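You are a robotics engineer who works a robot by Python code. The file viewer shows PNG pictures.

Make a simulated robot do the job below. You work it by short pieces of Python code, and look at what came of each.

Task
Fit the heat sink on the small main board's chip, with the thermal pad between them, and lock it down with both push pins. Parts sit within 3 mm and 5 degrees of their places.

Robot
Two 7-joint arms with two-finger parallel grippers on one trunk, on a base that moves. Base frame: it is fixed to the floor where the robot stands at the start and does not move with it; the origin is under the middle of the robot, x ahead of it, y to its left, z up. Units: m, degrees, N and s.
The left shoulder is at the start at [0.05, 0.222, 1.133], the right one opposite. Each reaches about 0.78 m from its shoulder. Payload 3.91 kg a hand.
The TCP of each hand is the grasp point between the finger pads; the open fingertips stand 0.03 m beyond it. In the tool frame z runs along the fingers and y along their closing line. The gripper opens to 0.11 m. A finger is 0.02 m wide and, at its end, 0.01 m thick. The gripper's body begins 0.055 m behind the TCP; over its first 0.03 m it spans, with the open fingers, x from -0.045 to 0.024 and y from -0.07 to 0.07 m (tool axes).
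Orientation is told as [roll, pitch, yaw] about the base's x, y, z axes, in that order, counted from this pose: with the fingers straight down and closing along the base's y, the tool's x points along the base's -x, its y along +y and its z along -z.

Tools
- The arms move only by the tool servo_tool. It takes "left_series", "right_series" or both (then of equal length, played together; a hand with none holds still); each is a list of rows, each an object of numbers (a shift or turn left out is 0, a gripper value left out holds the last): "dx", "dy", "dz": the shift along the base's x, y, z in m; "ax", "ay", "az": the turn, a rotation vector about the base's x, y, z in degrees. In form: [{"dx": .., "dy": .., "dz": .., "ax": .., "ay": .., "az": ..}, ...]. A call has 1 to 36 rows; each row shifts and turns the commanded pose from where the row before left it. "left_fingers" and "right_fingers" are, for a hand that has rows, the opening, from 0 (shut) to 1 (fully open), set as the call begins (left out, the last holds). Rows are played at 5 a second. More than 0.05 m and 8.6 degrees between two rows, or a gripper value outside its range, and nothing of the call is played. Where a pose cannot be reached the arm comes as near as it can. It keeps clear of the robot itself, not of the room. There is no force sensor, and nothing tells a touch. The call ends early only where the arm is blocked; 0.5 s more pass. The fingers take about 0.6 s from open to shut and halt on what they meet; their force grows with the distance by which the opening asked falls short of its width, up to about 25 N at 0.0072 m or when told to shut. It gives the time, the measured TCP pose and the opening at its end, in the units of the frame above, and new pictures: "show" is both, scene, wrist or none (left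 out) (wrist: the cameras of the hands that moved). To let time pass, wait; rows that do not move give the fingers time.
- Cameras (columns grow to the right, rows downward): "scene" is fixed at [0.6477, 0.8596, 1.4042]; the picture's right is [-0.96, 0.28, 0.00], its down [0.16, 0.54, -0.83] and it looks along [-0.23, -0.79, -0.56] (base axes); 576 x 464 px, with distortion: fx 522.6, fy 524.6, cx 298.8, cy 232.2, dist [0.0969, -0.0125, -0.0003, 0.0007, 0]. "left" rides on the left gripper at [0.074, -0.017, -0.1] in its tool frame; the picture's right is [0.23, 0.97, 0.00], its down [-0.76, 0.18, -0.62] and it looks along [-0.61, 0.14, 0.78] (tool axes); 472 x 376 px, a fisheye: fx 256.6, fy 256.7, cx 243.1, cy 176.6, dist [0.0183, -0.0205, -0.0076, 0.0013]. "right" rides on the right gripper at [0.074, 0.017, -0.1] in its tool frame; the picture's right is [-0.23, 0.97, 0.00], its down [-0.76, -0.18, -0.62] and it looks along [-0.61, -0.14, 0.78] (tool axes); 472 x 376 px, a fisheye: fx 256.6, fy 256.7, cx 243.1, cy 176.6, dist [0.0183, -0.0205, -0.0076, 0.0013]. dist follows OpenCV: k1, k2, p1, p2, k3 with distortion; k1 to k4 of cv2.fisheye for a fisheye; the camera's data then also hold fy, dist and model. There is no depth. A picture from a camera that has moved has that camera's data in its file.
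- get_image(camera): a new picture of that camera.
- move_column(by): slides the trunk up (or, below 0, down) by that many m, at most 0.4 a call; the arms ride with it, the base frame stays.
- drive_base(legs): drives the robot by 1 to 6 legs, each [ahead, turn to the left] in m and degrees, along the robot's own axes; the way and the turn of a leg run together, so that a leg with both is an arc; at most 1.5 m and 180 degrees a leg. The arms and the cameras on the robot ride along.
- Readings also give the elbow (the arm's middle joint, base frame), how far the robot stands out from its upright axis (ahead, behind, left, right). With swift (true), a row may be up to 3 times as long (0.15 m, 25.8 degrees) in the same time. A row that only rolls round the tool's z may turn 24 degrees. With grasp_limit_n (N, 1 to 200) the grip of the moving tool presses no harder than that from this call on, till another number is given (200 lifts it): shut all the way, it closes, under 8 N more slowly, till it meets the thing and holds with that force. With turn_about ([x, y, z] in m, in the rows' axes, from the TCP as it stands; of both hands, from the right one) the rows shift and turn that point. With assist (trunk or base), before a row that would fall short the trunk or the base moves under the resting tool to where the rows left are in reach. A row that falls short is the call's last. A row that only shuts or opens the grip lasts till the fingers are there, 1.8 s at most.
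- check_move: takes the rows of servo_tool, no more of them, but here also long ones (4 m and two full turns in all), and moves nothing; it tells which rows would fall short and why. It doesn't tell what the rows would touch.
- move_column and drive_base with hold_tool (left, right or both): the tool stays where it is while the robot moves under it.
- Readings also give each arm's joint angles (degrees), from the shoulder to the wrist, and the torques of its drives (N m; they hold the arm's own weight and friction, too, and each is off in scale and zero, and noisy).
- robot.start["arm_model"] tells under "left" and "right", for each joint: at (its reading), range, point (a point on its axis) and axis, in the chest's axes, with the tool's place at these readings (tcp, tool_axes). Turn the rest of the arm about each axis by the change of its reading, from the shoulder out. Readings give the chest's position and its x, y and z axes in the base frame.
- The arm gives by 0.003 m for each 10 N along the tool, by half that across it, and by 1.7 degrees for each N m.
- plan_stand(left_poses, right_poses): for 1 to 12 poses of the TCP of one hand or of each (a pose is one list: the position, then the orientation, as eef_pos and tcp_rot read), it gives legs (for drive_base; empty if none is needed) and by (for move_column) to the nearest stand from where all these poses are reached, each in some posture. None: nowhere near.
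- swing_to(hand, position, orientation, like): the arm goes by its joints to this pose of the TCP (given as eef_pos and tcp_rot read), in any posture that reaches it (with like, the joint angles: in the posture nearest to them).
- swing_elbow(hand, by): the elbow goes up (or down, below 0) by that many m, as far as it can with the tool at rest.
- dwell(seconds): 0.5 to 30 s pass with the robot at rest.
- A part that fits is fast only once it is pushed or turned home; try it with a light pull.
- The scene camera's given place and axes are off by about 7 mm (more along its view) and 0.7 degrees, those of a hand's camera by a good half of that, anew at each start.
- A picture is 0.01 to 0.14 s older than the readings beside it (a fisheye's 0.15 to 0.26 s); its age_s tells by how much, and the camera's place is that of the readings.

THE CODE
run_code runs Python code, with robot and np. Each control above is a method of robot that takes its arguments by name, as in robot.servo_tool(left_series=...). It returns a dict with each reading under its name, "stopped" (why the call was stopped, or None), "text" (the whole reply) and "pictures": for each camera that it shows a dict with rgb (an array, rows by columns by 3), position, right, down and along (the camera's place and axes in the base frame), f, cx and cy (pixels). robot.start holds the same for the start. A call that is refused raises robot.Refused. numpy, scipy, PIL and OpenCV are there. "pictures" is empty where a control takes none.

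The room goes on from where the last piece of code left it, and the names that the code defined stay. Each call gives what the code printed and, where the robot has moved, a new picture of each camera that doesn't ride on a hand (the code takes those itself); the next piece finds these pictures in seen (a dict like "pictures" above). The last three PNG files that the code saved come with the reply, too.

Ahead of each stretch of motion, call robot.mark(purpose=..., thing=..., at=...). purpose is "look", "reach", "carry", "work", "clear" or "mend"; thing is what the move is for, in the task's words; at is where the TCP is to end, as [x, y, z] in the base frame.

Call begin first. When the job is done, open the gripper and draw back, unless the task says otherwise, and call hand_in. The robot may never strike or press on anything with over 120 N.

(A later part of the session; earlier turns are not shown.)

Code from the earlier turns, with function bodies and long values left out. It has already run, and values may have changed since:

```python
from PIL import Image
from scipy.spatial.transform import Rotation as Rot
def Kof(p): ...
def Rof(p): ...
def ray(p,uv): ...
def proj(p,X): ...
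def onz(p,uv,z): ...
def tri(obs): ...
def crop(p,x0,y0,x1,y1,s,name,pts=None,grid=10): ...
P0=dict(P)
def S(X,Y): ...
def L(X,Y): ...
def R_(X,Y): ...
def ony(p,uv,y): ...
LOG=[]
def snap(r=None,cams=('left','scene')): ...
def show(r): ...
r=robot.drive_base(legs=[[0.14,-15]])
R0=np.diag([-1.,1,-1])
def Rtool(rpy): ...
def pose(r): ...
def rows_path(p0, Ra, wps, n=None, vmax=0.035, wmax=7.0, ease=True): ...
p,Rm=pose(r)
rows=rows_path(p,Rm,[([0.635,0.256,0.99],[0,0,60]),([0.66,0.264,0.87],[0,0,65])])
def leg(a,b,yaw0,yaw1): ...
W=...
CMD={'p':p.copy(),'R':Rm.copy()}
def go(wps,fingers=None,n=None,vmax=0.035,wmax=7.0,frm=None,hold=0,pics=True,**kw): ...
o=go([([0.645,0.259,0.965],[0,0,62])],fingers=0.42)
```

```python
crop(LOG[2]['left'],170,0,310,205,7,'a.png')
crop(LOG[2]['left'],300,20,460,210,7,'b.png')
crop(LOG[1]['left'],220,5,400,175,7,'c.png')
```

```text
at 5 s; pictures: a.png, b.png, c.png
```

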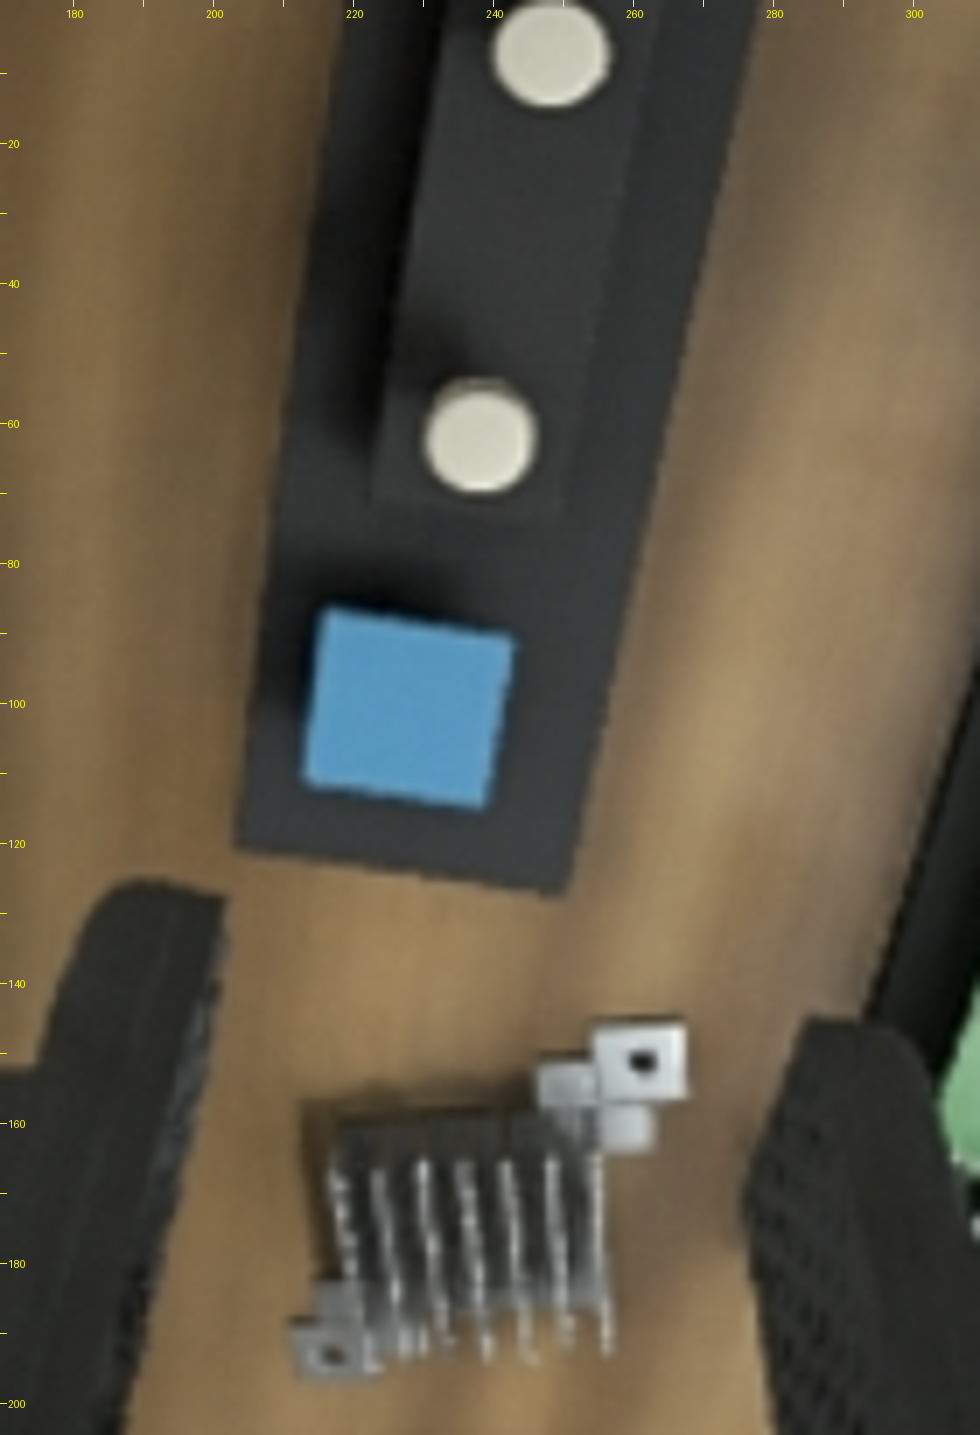

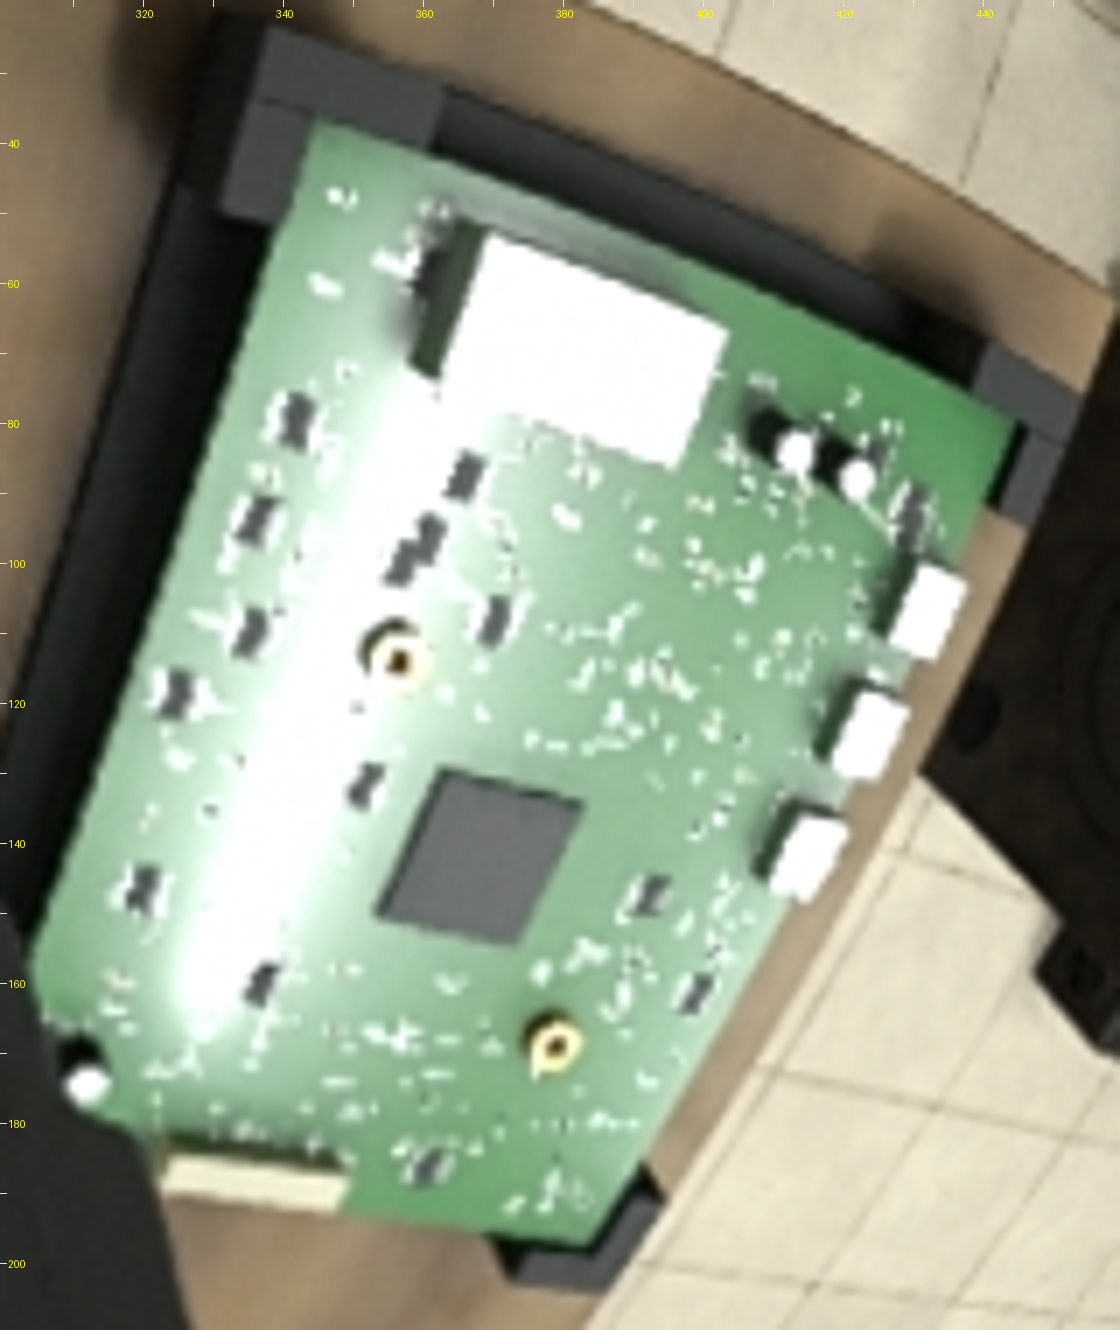

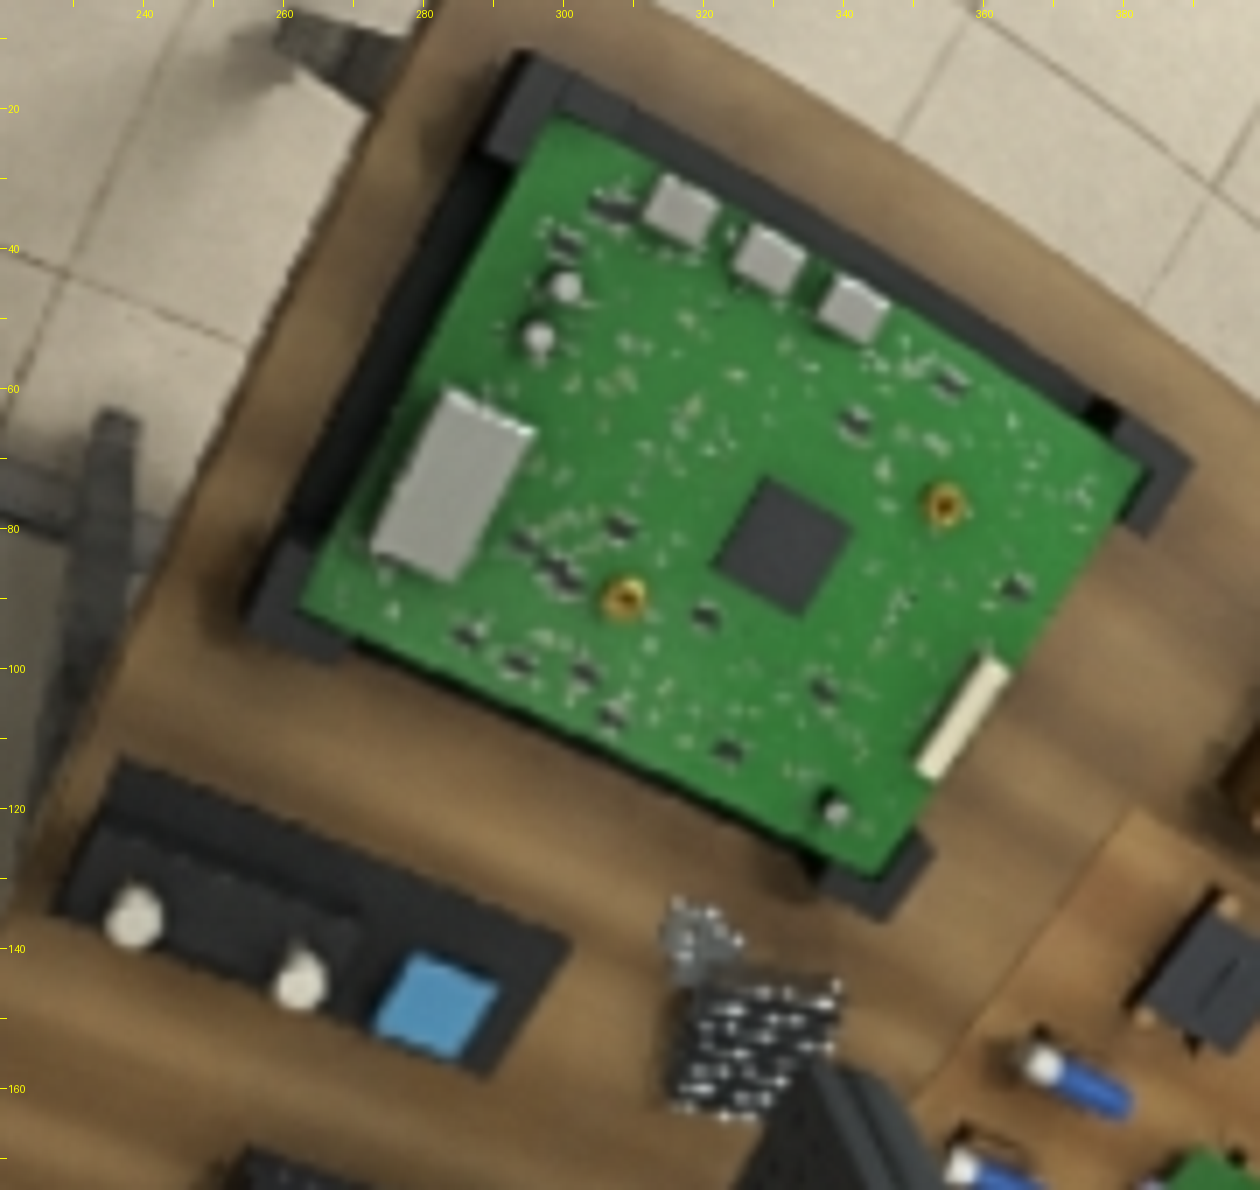

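```python
from scipy.optimize import least_squares
OBS=[]  # (view, cam, name, uv, sigma)
def add(view,cam,x0,y0,s,d,sig=0.4):
    for k,(X,Y) in d.items():
        OBS[:]=[o for o in OBS if not(o[0]==view and o[1]==cam and o[2]==k)]
        OBS.append((view,cam,k,np.array([x0+X/s-.5,y0+Y/s-.5]),sig))
add(0,'scene',150,265,6,dict(k1=(611,295),k2=(594,336),k3=(597,384),k4=(558,414),k5=(549,514),k6=(639,569),k7=(682,452),k8=(748,369),k9=(710,311),k10=(918,504),k11=(995,567),k12=(815,701),capA=(901,253),capB=(950,260),capC=(513,595),
  sockA=(685,377),sockB=(877,588),c1=(735,437),c2=(840,450),c3=(822,531),c4=(713,517),bc1=(607,192),bc2=(1087,248),pin1=(303,91),pin2=(248,201),p1=(158,344),p2=(252,354),p3=(218,428),p4=(120,419),ear1=(292,624),m2=(415,169),m3=(261,535)))
add(2,'left',300,20,7,dict(k1=(297,420),k2=(256,520),k3=(250,632),k4=(177,695),k5=(143,892),k6=(262,984),k7=(366,785),k8=(495,621),k9=(465,477),k10=(650,896),k11=(696,992),k12=(429,1167),capA=(797,453),capB=(858,480),capC=(87,1084),
  sockA=(399,660),sockB=(556,1046),c1=(446,772),c2=(586,805),c3=(518,948),c4=(381,918),bc1=(314,118),bc2=(1020,426),bc3=(592,1245)))
add(2,'left',170,0,7,dict(pin1=(551,55),pin2=(480,441),p1=(324,606),p2=(516,636),p3=(486,809),p4=(302,782),ear1=(642,1061),ear2=(333,1355),m3=(566,897),m4=(233,849)))
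add(1,'left',220,5,7,dict(k1=(468,634),k2=(518,663),k3=(583,673),k4=(612,716),k5=(728,751),k6=(823,690),k7=(706,616),k8=(620,527),k9=(524,542),k10=(855,424),k11=(949,381),k12=(1015,588),capA=(540,337),capB=(566,287),capC=(836,811),
  sockA=(626,598),sockB=(945,505),c1=(710,565),c2=(769,477),c3=(854,525),c4=(799,616),bc1=(298,606),bc2=(556,116),bc3=(1146,465),bc4=(876,878),pin1=(133,923),pin2=(299,985),p1=(372,1027),p2=(417,953),p3=(499,987),p4=(453,1060),m2=(121,757),m3=(573,941),m4=(489,1079)))
add(0,'left',130,95,6,dict(k1=(414,543),k2=(445,562),k3=(491,574),k4=(508,600),k5=(588,633),k6=(658,609),k7=(579,557),k8=(524,497),k10=(702,462),k11=(780,447),k12=(812,575),capA=(478,386),capB=(499,363),capC=(657,688),
  sockA=(522,543),sockB=(761,521),c1=(584,530),c2=(635,485),c3=(694,523),c4=(643,570),bc1=(304,502),bc2=(517,244),bc3=(924,515),bc4=(686,718),pin1=(174,668),pin2=(278,721),m2=(194,545),m3=(484,707)),sig=0.5)
T_nom=np.array([0.074,-0.017,-0.1])
Rc_nom=Rot.from_matrix(np.array([pose(o['r'])[1].T@Rof(o['left']) for o in LOG])).mean().as_matrix()
FT=[]  # (view,cam,tool point,uv,sigma)
CON=[] # functions of points dict -> residual arrays
def viewpose0(i):
    o=LOG[i]; p,Rm=pose(o['r']); c=o['left']
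    R2=Rof(c)@Rc_nom.T; Rmean=Rot.from_matrix(np.array([Rm,R2])).mean().as_matrix()
    p2=c['position']-R2@T_nom
    return (p+p2)/2,Rmean
def camfrom(base,pos,Rm):
    d=dict(base); d['position']=pos; d['right'],d['down'],d['along']=Rm.T; return d
def fproj(base,pos,Rm,X):
    c=(np.atleast_2d(X)-pos)@Rm; a=c[:,0]/c[:,2]; b=c[:,1]/c[:,2]; k=base['dist']; r2=a*a+b*b
    if base['model']=='fisheye':
        r=np.sqrt(r2)+1e-12; t=np.arctan(r); s=t*(1+k[0]*t**2+k[1]*t**4+k[2]*t**6+k[3]*t**8)/r; x=a*s;y=b*s
    else:
        s=1+k[0]*r2+k[1]*r2**2; x=a*s+2*k[2]*a*b+k[3]*(r2+2*a*a); y=b*s+k[2]*(r2+2*b*b)+2*k[3]*a*b
    return np.stack([base['f']*x+base['cx'],base['fy']*y+base['cy']],1)
CAL={}
def BA(verbose=True,sp=0.0005,sr=0.08):
    cnt={}
    for v,c,k,uv,s in OBS: cnt.setdefault(k,set()).add((c,v if c=='left' else 0))
    names=sorted(k for k in cnt if len(cnt[k])>=2); idx={k:i for i,k in enumerate(names)}
    nv=len(LOG); V0=[viewpose0(i) for i in range(nv)]
    X0=np.array([tri([(LOG[v][c],uv) for v,c,kk,uv,s in OBS if kk==k])[0] for k in names])
    groups={}
    for v,c,k,uv,s in OBS:
        if k in idx: groups.setdefault((v,c),[]).append((idx[k],uv,s))
    groups={g:(np.array([a[0] for a in l]),np.array([a[1] for a in l]),np.array([a[2] for a in l])) for g,l in groups.items()}
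    Rs0=Rof(P0['scene'])
    def unpack(x):
        T=T_nom+x[0:3]*1e-3; Rc=Rot.from_rotvec(np.radians(x[3:6])).as_matrix()@Rc_nom
        sp_=P0['scene']['position']+x[6:9]*1e-3; Rs=Rot.from_rotvec(np.radians(x[9:12])).as_matrix()@Rs0
        dv=x[12:12+6*nv].reshape(nv,6); RV=Rot.from_rotvec(np.radians(dv[:,3:])).as_matrix()
        V=[(V0[i][0]+dv[i,:3]*1e-3,RV[i]@V0[i][1]) for i in range(nv)]
        X=X0+x[12+6*nv:].reshape(-1,3)*1e-3
        return T,Rc,sp_,Rs,V,X,dv
    def res(x,detail=False):
        T,Rc,sp_,Rs,V,X,dv=unpack(x); out=[x[0:3]/3,x[3:6]/0.35,x[6:9]/6,x[9:12]/0.6,(dv[:,:3]*1e-3/sp).ravel(),(dv[:,3:]/sr).ravel()]
        det=[]
        def cam(v,c): return (P0['scene'],sp_,Rs) if c=='scene' else (P0['left'],V[v][0]+V[v][1]@T,V[v][1]@Rc)
        for (v,c),(ii,uv,s) in groups.items():
            e=fproj(*cam(v,c),X[ii])-uv; out.append((e/s[:,None]).ravel()); det.append(((v,c),[names[i] for i in ii],e))
        for v,c,tp,uv,s in FT:
            e=fproj(*cam(v,c),V[v][0]+V[v][1]@tp)-uv; out.append(e.ravel()/s); det.append(((v,c),['FT%s'%tp],e))
        D={k:X[i] for k,i in idx.items()}
        for f in CON: out.append(np.atleast_1d(f(D)))
        return det if detail else np.concatenate(out)
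    sol=least_squares(res,np.zeros(12+6*nv+3*len(names)),loss='soft_l1',f_scale=2)
    T,Rc,sp_,Rs,V,X,dv=unpack(sol.x); cov=np.linalg.inv(sol.jac.T@sol.jac); sd=np.sqrt(np.diag(cov))
    CAL.update(T=T,Rc=Rc,sp=sp_,Rs=Rs,V=V,X={k:X[i] for k,i in idx.items()},sd={k:sd[12+6*nv+3*i:12+6*nv+3*i+3] for k,i in idx.items()})
    if verbose:
        print('hand',sol.x[:6].round(2),'sd',sd[:6].round(2)); print('scene',sol.x[6:12].round(2),'sd',sd[6:12].round(2)); print('dv',dv.round(2))
        for g,nm,e in res(sol.x,True):
            n=np.linalg.norm(e,axis=1); print(g,'rms %.2f'%np.sqrt((n**2).mean()),[(nm[i],e[i].round(1).tolist()) for i in range(len(nm)) if n[i]>0.8 or nm[i].startswith('FT')])
def C(v,c='left'):
    if c=='scene': return camfrom(LOG[v]['scene'],CAL['sp'],CAL['Rs'])
    p,Rm=CAL['V'][v] if v<len(CAL['V']) else viewpose0(v)
    return camfrom(LOG[v]['left'],p+Rm@CAL['T'],Rm@CAL['Rc'])
def VP(v): return CAL['V'][v] if v<len(CAL['V']) else viewpose0(v)
BA()
for k,x in CAL['X'].items(): print(k,x,CAL['sd'][k].round(1))
for v in (1,2):
    p,Rm=VP(v); g=LOG[v]['r']['left_finger_gap']/2
    print(v,proj(C(v),[p+Rm@np.array([sx*0.01,sy*g,0.03]) for sx in (1,-1) for sy in (-1,1)]))
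print(170+226/7-.5,897/7-.5,170+806/7-.5,1018/7-.5,170+743/7-.5,1200/7-.5)
```

```text
hand [ 4.77  2.91  1.24  0.19 -0.46  0.06] sd [1.36 1.55 2.9  0.2  0.17 0.18]
scene [-0.11 -0.24  5.36  0.47  0.13  0.02] sd [3.64 3.03 4.41 0.31 0.31 0.22]
dv [[-0.09 -0.08  0.09 -0.03 -0.    0.04]
 [ 0.1   0.16 -0.22 -0.   -0.01  0.08]
 [-0.01 -0.08  0.09  0.02  0.01 -0.17]]
(0, 'scene') rms 0.16 []
(2, 'left') rms 0.18 []
(1, 'left') rms 0.26 []
(0, 'left') rms 0.33 []
bc1 [0.545  0.2288 0.8435] [1.  1.  3.3]
bc2 [0.4282 0.2841 0.8441] [1.  1.  3.2]
bc3 [0.4988 0.4368 0.8444] [1.  1.2 3.3]
bc4 [0.6165 0.3816 0.8452] [2.4 1.7 4.6]
c1 [0.5332 0.326  0.845 ] [0.9 0.9 3.2]
c2 [0.5096 0.3373 0.8453] [0.9 0.9 3.2]
c3 [0.5205 0.361  0.8456] [0.9 0.9 3.2]
c4 [0.5445 0.3496 0.8456] [0.9 0.9 3.2]
capA [0.478  0.2809 0.8511] [1.  0.9 3.2]
capB [0.4665 0.2863 0.8511] [1.  0.9 3.2]
capC [0.5946 0.365  0.8513] [0.9 1.  3.2]
ear1 [0.6435 0.3378 0.8272] [1.  1.1 3.4]
k1 [0.5523 0.2685 0.8442] [1.  1.  3.3]
k10 [0.4958 0.3578 0.8441] [0.9 0.9 3.2]
k11 [0.4837 0.3808 0.8434] [0.9 0.9 3.2]
k12 [0.5343 0.4067 0.8439] [0.9 1.  3.2]
k2 [0.5594 0.2814 0.844 ] [1.  1.  3.3]
k3 [0.5618 0.2979 0.8438] [1.  1.  3.3]
k4 [0.5732 0.3055 0.8438] [1.  1.  3.3]
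k5 [0.5815 0.3367 0.8442] [0.9 1.  3.3]
k6 [0.5641 0.3589 0.8439] [0.9 1.  3.2]
k7 [0.5461 0.3263 0.8441] [0.9 0.9 3.2]
k8 [0.5245 0.3034 0.8438] [0.9 0.9 3.2]
k9 [0.5287 0.2807 0.844 ] [1.  1.  3.3]
m2 [0.5914 0.1852 0.8258] [1.2 1.3 3.5]
m3 [0.6478 0.3067 0.8261] [1.1 1.1 3.4]
m4 [0.6925 0.2853 0.8276] [1.4 1.5 4.1]
p1 [0.6654 0.2496 0.8403] [1.2 1.1 3.5]
p2 [0.6428 0.2604 0.8405] [1.1 1.1 3.4]
p3 [0.6534 0.2834 0.8404] [1.1 1.1 3.4]
p4 [0.6764 0.2728 0.84  ] [1.2 1.1 3.4]
pin1 [0.6193 0.1884 0.8629] [1.2 1.1 3.5]
pin2 [0.6382 0.2286 0.863 ] [1.1 1.1 3.4]
sockA [0.5411 0.3052 0.8472] [0.9 0.9 3.2]
sockB [0.513  0.3824 0.8471] [0.9 0.9 3.2]
1 [[146.8903 112.7359]
 [327.9741 149.4371]
 [146.1324 141.8773]
 [315.7878 174.1744]]
2 [[201.0091 122.0903]
 [279.3817 138.0779]
 [196.5331 150.9588]
 [269.6637 164.9101]]
201.78571428571428 127.64285714285714 284.6428571428571 144.92857142857142 275.6428571428571 170.92857142857142
at 5 s; pictures: none, as the robot has not moved
```

```python
from PIL import ImageDraw
def gam(p,g=0.6):
    q=dict(p); q['rgb']=(255*(p['rgb']/255.)**g).astype(np.uint8); return q
def montage(items,name):
    ims=[]
    for it in items:
        crop(*it[:6],'/tmp/t.png',**(it[6] if len(it)>6 else {})); ims.append(Image.open('/tmp/t.png').copy())
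    W=sum(i.width for i in ims);H=max(i.height for i in ims); M=Image.new('RGB',(W,H)); x=0
    for i in ims: M.paste(i,(x,0)); x+=i.width
    M.save(name)
montage([(gam(LOG[0]['left']),105,105,165,185,10),(gam(LOG[1]['left']),305,145,365,225,10)],'a.png')
montage([(gam(LOG[2]['left']),160,110,220,190,10),(gam(LOG[2]['left']),260,130,320,210,10)],'b.png')
pts=[]
p,Rm=VP(2); g=0.023
pts=proj(C(2,'scene'),[p+Rm@np.array([sx*0.01,sy*g,0.03]) for sx in (1,-1) for sy in (-1,1)])
p,Rm=VP(1); g=0.055
pts1=proj(C(1,'scene'),[p+Rm@np.array([sx*0.01,sy*g,0.03]) for sx in (1,-1) for sy in (-1,1)])
montage([(gam(LOG[2]['scene']),135,205,225,300,9,dict(pts=pts)),(gam(LOG[1]['scene']),255,60,315,155,9,dict(pts=pts1))],'c.png')
```

```text
at 5 s; pictures: b.png, t.png, c.png
```

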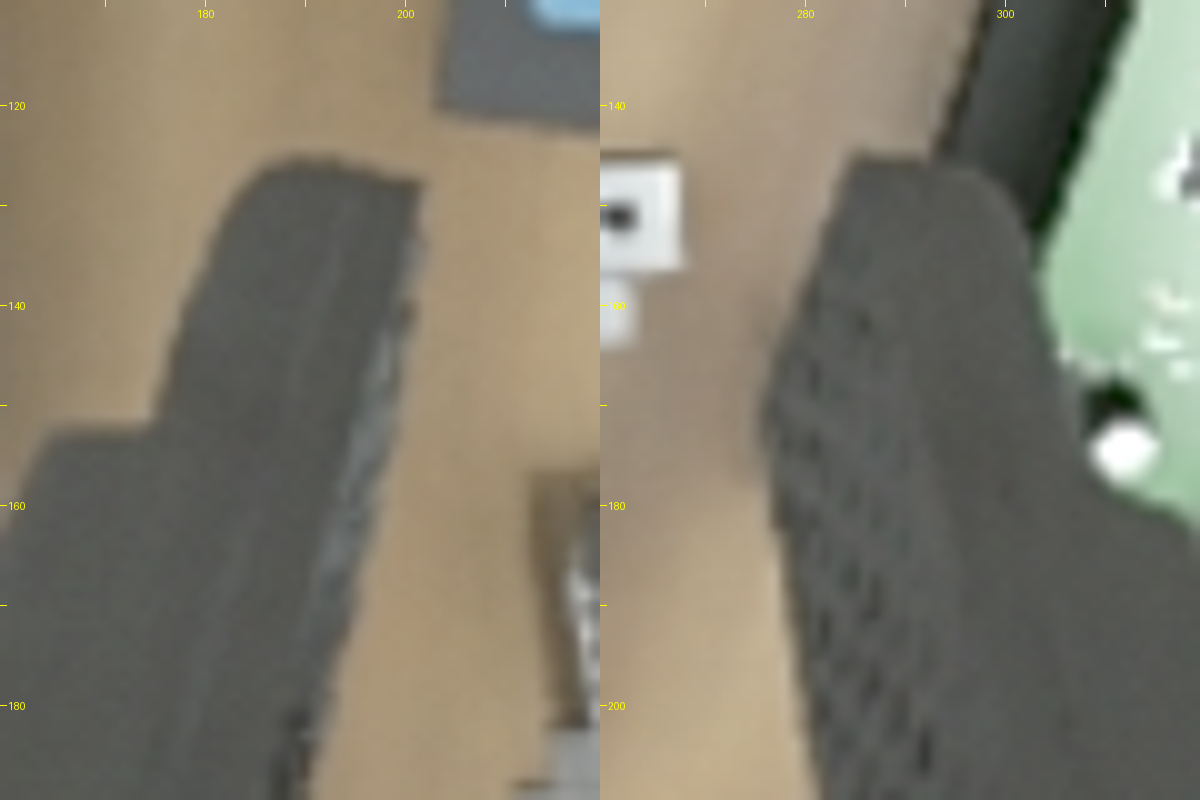

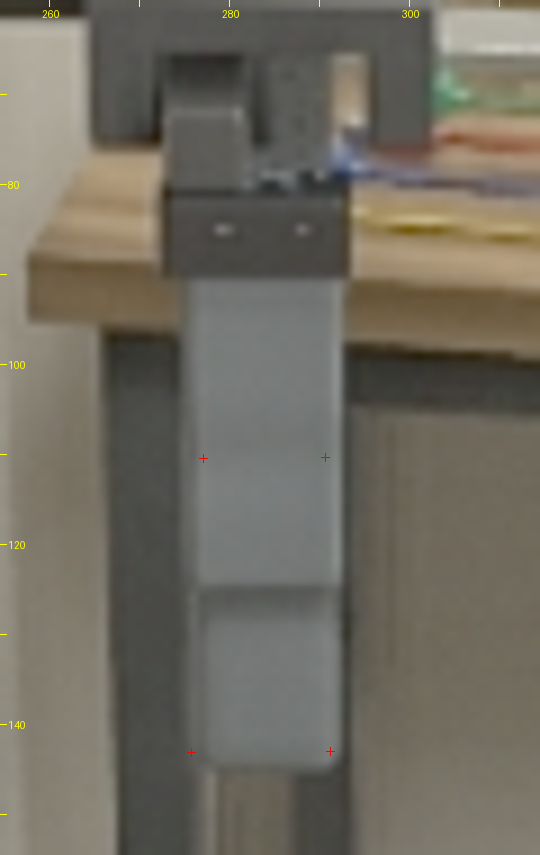

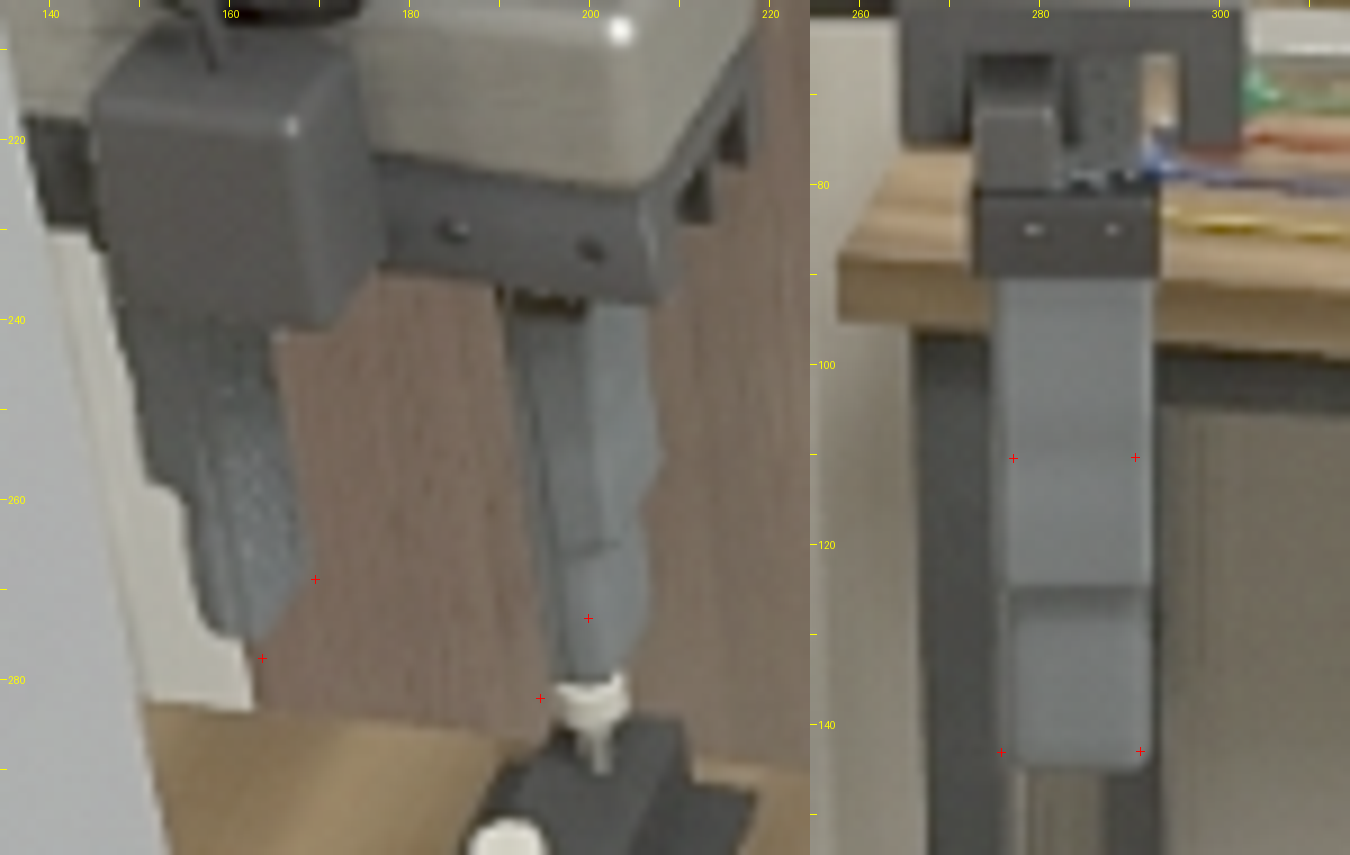

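View /workdir/runs/start0/a.png

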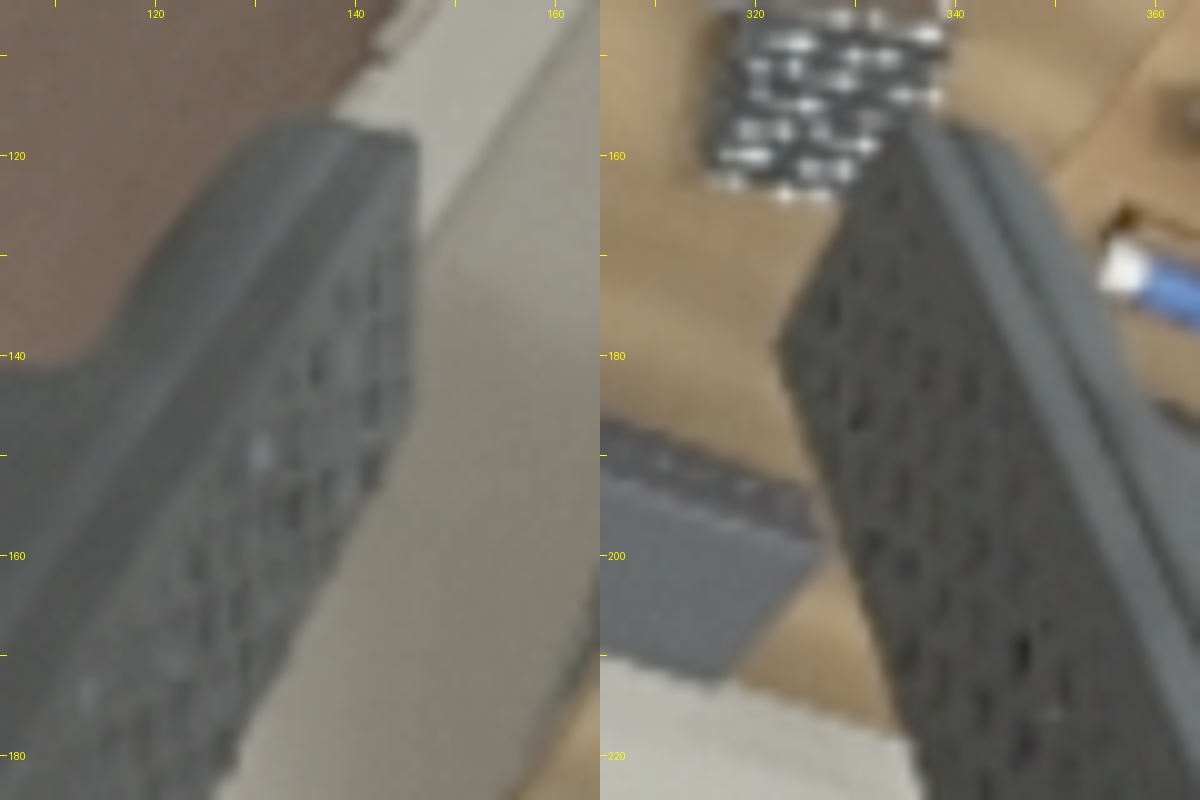

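```python
import io
def cropim(p,x0,y0,x1,y1,s,**kw):
    crop(p,x0,y0,x1,y1,s,'/tmp/t.bmp',**kw); return Image.open('/tmp/t.bmp').copy()
def montage(items,name):
    ims=[cropim(*it[:6],**(it[6] if len(it)>6 else {})) for it in items]
    W=sum(i.width for i in ims);H=max(i.height for i in ims); M=Image.new('RGB',(W,H)); x=0
    for i in ims: M.paste(i,(x,0)); x+=i.width
    M.save(name)
FT=[(0,'left',(1,-1,.11),(146.3,118.1),.4),(0,'left',(-1,-1,.11),(145.8,144.7),.8),(1,'left',(1,1,.11),(335.7,155.7),.7),(1,'left',(-1,1,.11),(322.0,179.3),.5),
(2,'left',(1,-1,.046),(201.9,127.6),.4),(2,'left',(1,1,.046),(284.5,144.8),.4),(2,'left',(-1,1,.046),(275.3,170.5),.7),
(2,'scene',(-1,-1,.046),(162.8,275.9),.6),(2,'scene',(1,-1,.046),(168.5,268.6),.8),(2,'scene',(-1,1,.046),(196.2,280.3),.8)]
def BA(verbose=True,sp=0.0005,sr=0.08):
    cnt={}
    for v,c,k,uv,s in OBS: cnt.setdefault(k,set()).add((c,v if c=='left' else 0))
    names=sorted(k for k in cnt if len(cnt[k])>=2); idx={k:i for i,k in enumerate(names)}
    nv=len(LOG); V0=[viewpose0(i) for i in range(nv)]
    X0=np.array([tri([(LOG[v][c],uv) for v,c,kk,uv,s in OBS if kk==k])[0] for k in names])
    groups={}
    for v,c,k,uv,s in OBS:
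        if k in idx: groups.setdefault((v,c),[]).append((idx[k],uv,s))
    groups={g:(np.array([a[0] for a in l]),np.array([a[1] for a in l]),np.array([a[2] for a in l])) for g,l in groups.items()}
    Rs0=Rof(P0['scene']); N0=15
    def unpack(x):
        T=T_nom+x[0:3]*1e-3; Rc=Rot.from_rotvec(np.radians(x[3:6])).as_matrix()@Rc_nom
        sp_=P0['scene']['position']+x[6:9]*1e-3; Rs=Rot.from_rotvec(np.radians(x[9:12])).as_matrix()@Rs0
        dv=x[N0:N0+6*nv].reshape(nv,6); RV=Rot.from_rotvec(np.radians(dv[:,3:])).as_matrix()
        V=[(V0[i][0]+dv[i,:3]*1e-3,RV[i]@V0[i][1]) for i in range(nv)]
        X=X0+x[N0+6*nv:].reshape(-1,3)*1e-3
        return T,Rc,sp_,Rs,V,X,dv
    def res(x,detail=False):
        T,Rc,sp_,Rs,V,X,dv=unpack(x); out=[x[0:3]/3,x[3:6]/0.35,x[6:9]/6,x[9:12]/0.6,x[12:15]/np.array([1,1,3.]),(dv[:,:3]*1e-3/sp).ravel(),(dv[:,3:]/sr).ravel()]
        det=[]
        def cam(v,c): return (P0['scene'],sp_,Rs) if c=='scene' else (P0['left'],V[v][0]+V[v][1]@T,V[v][1]@Rc)
        for (v,c),(ii,uv,s) in groups.items():
            e=fproj(*cam(v,c),X[ii])-uv; out.append((e/s[:,None]).ravel()); det.append(((v,c),[names[i] for i in ii],e))
        for v,c,(sx,sy,g),uv,s in FT:
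            tp=np.array([sx*(0.01+x[12]*1e-3),sy*(g/2+x[13]*1e-3),0.03+x[14]*1e-3])
            e=fproj(*cam(v,c),V[v][0]+V[v][1]@tp)-uv; out.append(e.ravel()/s); det.append(((v,c),['FT%s'%((sx,sy),)],e))
        D={k:X[i] for k,i in idx.items()}
        for f in CON: out.append(np.atleast_1d(f(D)))
        return det if detail else np.concatenate(out)
    sol=least_squares(res,np.zeros(N0+6*nv+3*len(names)),loss='soft_l1',f_scale=2)
    T,Rc,sp_,Rs,V,X,dv=unpack(sol.x); cov=np.linalg.inv(sol.jac.T@sol.jac); sd=np.sqrt(np.diag(cov)); o_=N0+6*nv
    CAL.update(T=T,Rc=Rc,sp=sp_,Rs=Rs,V=V,X={k:X[i] for k,i in idx.items()},sd={k:sd[o_+3*i:o_+3*i+3] for k,i in idx.items()},w=0.01+sol.x[12]*1e-3,go=sol.x[13]*1e-3,zt=0.03+sol.x[14]*1e-3)
    if verbose:
        print('hand',sol.x[:6].round(2),'sd',sd[:6].round(2)); print('scene',sol.x[6:12].round(2),'sd',sd[6:12].round(2)); print('tip',sol.x[12:15].round(2),sd[12:15].round(2)); print('dv',dv.round(2))
        for g,nm,e in res(sol.x,True):
            n=np.linalg.norm(e,axis=1); print(g,'rms %.2f'%np.sqrt((n**2).mean()),[(nm[i],e[i].round(1).tolist()) for i in range(len(nm)) if n[i]>0.8 or nm[i].startswith('FT')])
def pts(*ks):
    for k in ks: print(k,CAL['X'][k],CAL['sd'][k].round(1))
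BA(); pts('p1','p2','p3','p4','c1','c2','c3','c4','sockA','sockB','pin1','pin2','ear1','m3','bc1','bc2','bc3')
```

```text
hand [ 5.67  0.34  3.83  0.07 -0.65  0.01] sd [0.5  0.37 2.41 0.13 0.14 0.11]
scene [-3.07 -2.2   5.65  0.61 -0.23  0.08] sd [3.16 2.83 3.98 0.29 0.24 0.17]
tip [-0.56  1.04 -2.04] [0.18 0.23 2.41]
dv [[-0.16 -0.04  0.03 -0.03  0.01  0.04]
 [ 0.58  0.24 -0.05  0.02 -0.07  0.05]
 [-0.35 -0.19 -0.02  0.    0.03 -0.11]]
(0, 'scene') rms 0.19 []
(2, 'left') rms 0.20 []
(1, 'left') rms 0.27 []
(0, 'left') rms 0.33 []
(0, 'left') rms 0.08 [('FT(1, -1)', [-0.1, -0.0])]
(0, 'left') rms 1.20 [('FT(-1, -1)', [-0.1, 1.2])]
(1, 'left') rms 1.96 [('FT(1, 1)', [-1.9, 0.2])]
(1, 'left') rms 0.40 [('FT(-1, 1)', [-0.3, -0.2])]
(2, 'left') rms 0.22 [('FT(1, -1)', [-0.2, 0.1])]
(2, 'left') rms 0.56 [('FT(1, 1)', [0.5, -0.1])]
(2, 'left') rms 0.55 [('FT(-1, 1)', [-0.0, -0.6])]
(2, 'scene') rms 0.75 [('FT(-1, -1)', [0.7, -0.1])]
(2, 'scene') rms 1.24 [('FT(1, -1)', [0.7, -1.0])]
(2, 'scene') rms 0.25 [('FT(-1, 1)', [-0.2, 0.1])]
p1 [0.6667 0.2482 0.8384] [0.7 0.7 2.8]
p2 [0.6441 0.259  0.8385] [0.7 0.7 2.7]
p3 [0.6547 0.282  0.8385] [0.7 0.7 2.7]
p4 [0.6776 0.2715 0.8381] [0.7 0.7 2.7]
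c1 [0.5342 0.3248 0.8426] [0.7 0.7 2.6]
c2 [0.5105 0.3361 0.8428] [0.8 0.7 2.6]
c3 [0.5215 0.3598 0.8432] [0.7 0.7 2.6]
c4 [0.5455 0.3483 0.8434] [0.7 0.7 2.6]
sockA [0.5422 0.3039 0.8448] [0.7 0.7 2.6]
sockB [0.5139 0.3812 0.8449] [0.8 0.7 2.6]
pin1 [0.6207 0.187  0.8605] [0.7 0.7 2.8]
pin2 [0.6394 0.2272 0.8609] [0.6 0.6 2.7]
ear1 [0.6446 0.3365 0.8252] [0.7 0.8 2.7]
m3 [0.649  0.3054 0.8242] [0.7 0.7 2.7]
bc1 [0.5462 0.2274 0.8408] [0.7 0.6 2.7]
bc2 [0.429  0.2828 0.8412] [0.9 0.7 2.6]
bc3 [0.4996 0.4357 0.8424] [0.8 1.  2.7]
at 5 s; pictures: none, as the robot has not moved
```

```python
o=go([([0.6608,0.2652,0.880],[0,0,64.8])],fingers=0.35,vmax=0.025)
montage([(gam(o['left']),180,60,310,200,7),(gam(o['scene']),150,280,225,360,8)],'a.png')
crop(o['left'],0,0,472,376,3,'b.png',grid=20)
```

```text
stopped None t 6.7
  left_eef_pos [0.6607, 0.2654, 0.8788]
  left_tcp_rot [0.3, 0.0, 64.8]
  left_finger_gap 0.0388
  left_joint angles [-48.0, 131.1, 11.1, 93.6, -57.9, 49.0, -86.9]
  left_joint torques [12.23, 5.52, 4.08, -2.41, -0.06, -0.13, 0.04]
  left_elbow [0.4563, 0.3559, 1.2525]
  chest position [0.1386, -0.019, 1.133]
  rows 6 err mm [-0.1  0.2 -1.2]
  LOG 3
at 7 s; pictures: scene, a.png, b.png
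```

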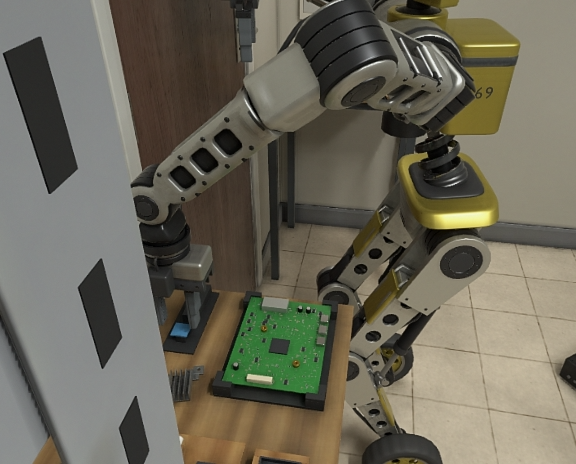

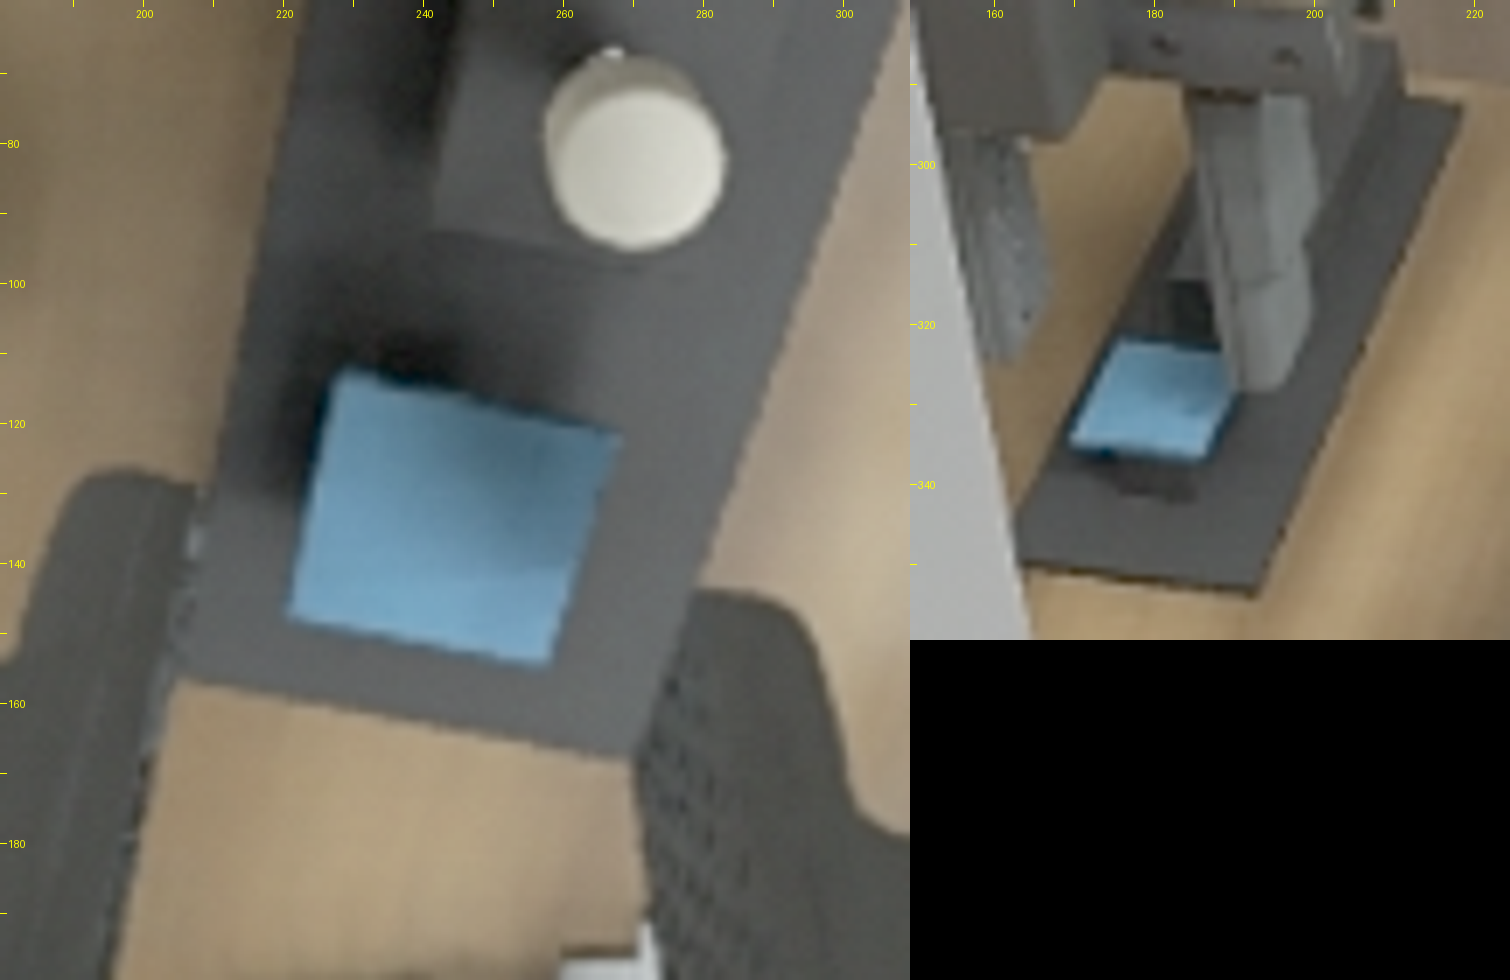

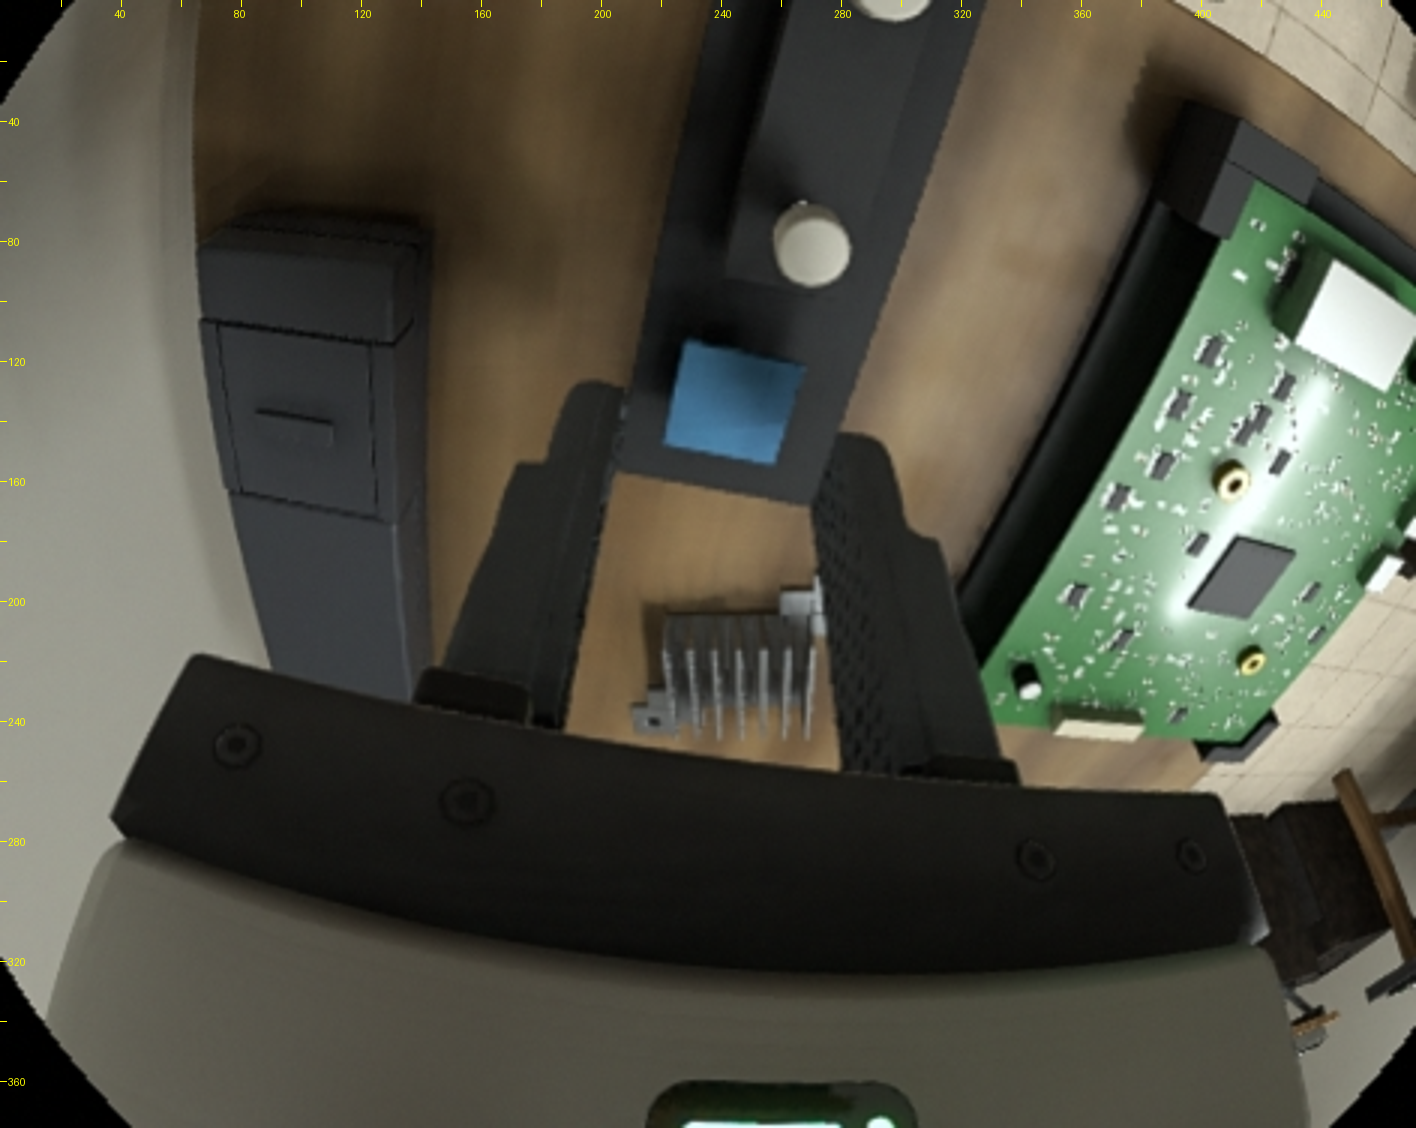

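```python
crop(LOG[3]['left'],330,50,472,255,7,'a.png')
montage([(gam(LOG[3]['left']),200,185,290,255,12)],'b.png')
montage([(LOG[3]['left'],215,105,275,160,14),(LOG[0]['scene'],165,315,197,345,20)],'c.png')
a=LOG[3]['left']['rgb'].astype(int)
for x in (235,245,255): print(x,a[108:124,x,2])
a=LOG[0]['scene']['rgb'].astype(int)
for x in (174,178,182): print(x,a[319:341,x,2])
```

```text
235 [  8   6   3   3   4  10  28  62  99 106 106 106 107 109 110 112]
245 [12 10 11 10 10 10  9 15 41 57 71 78 79 80 82 84]
255 [27 26 24 23 23 21 21 19 19 19 21 37 65 69 70 70]
174 [ 47  52  46  35  33  47  92 150 168 172 170 170 172 173 172 169 101  24  11  18  21  29]
178 [ 35  35  40  71 166 171 170 171 172 172 173 173 172 172 172 165 127  65  23  17  19  19]
182 [ 21  25  32  42 135 170 169 171 172 173 173 172 173 173 174 173 165 100  46  23  23  21]
at 7 s; pictures: a.png, b.png, c.png
```

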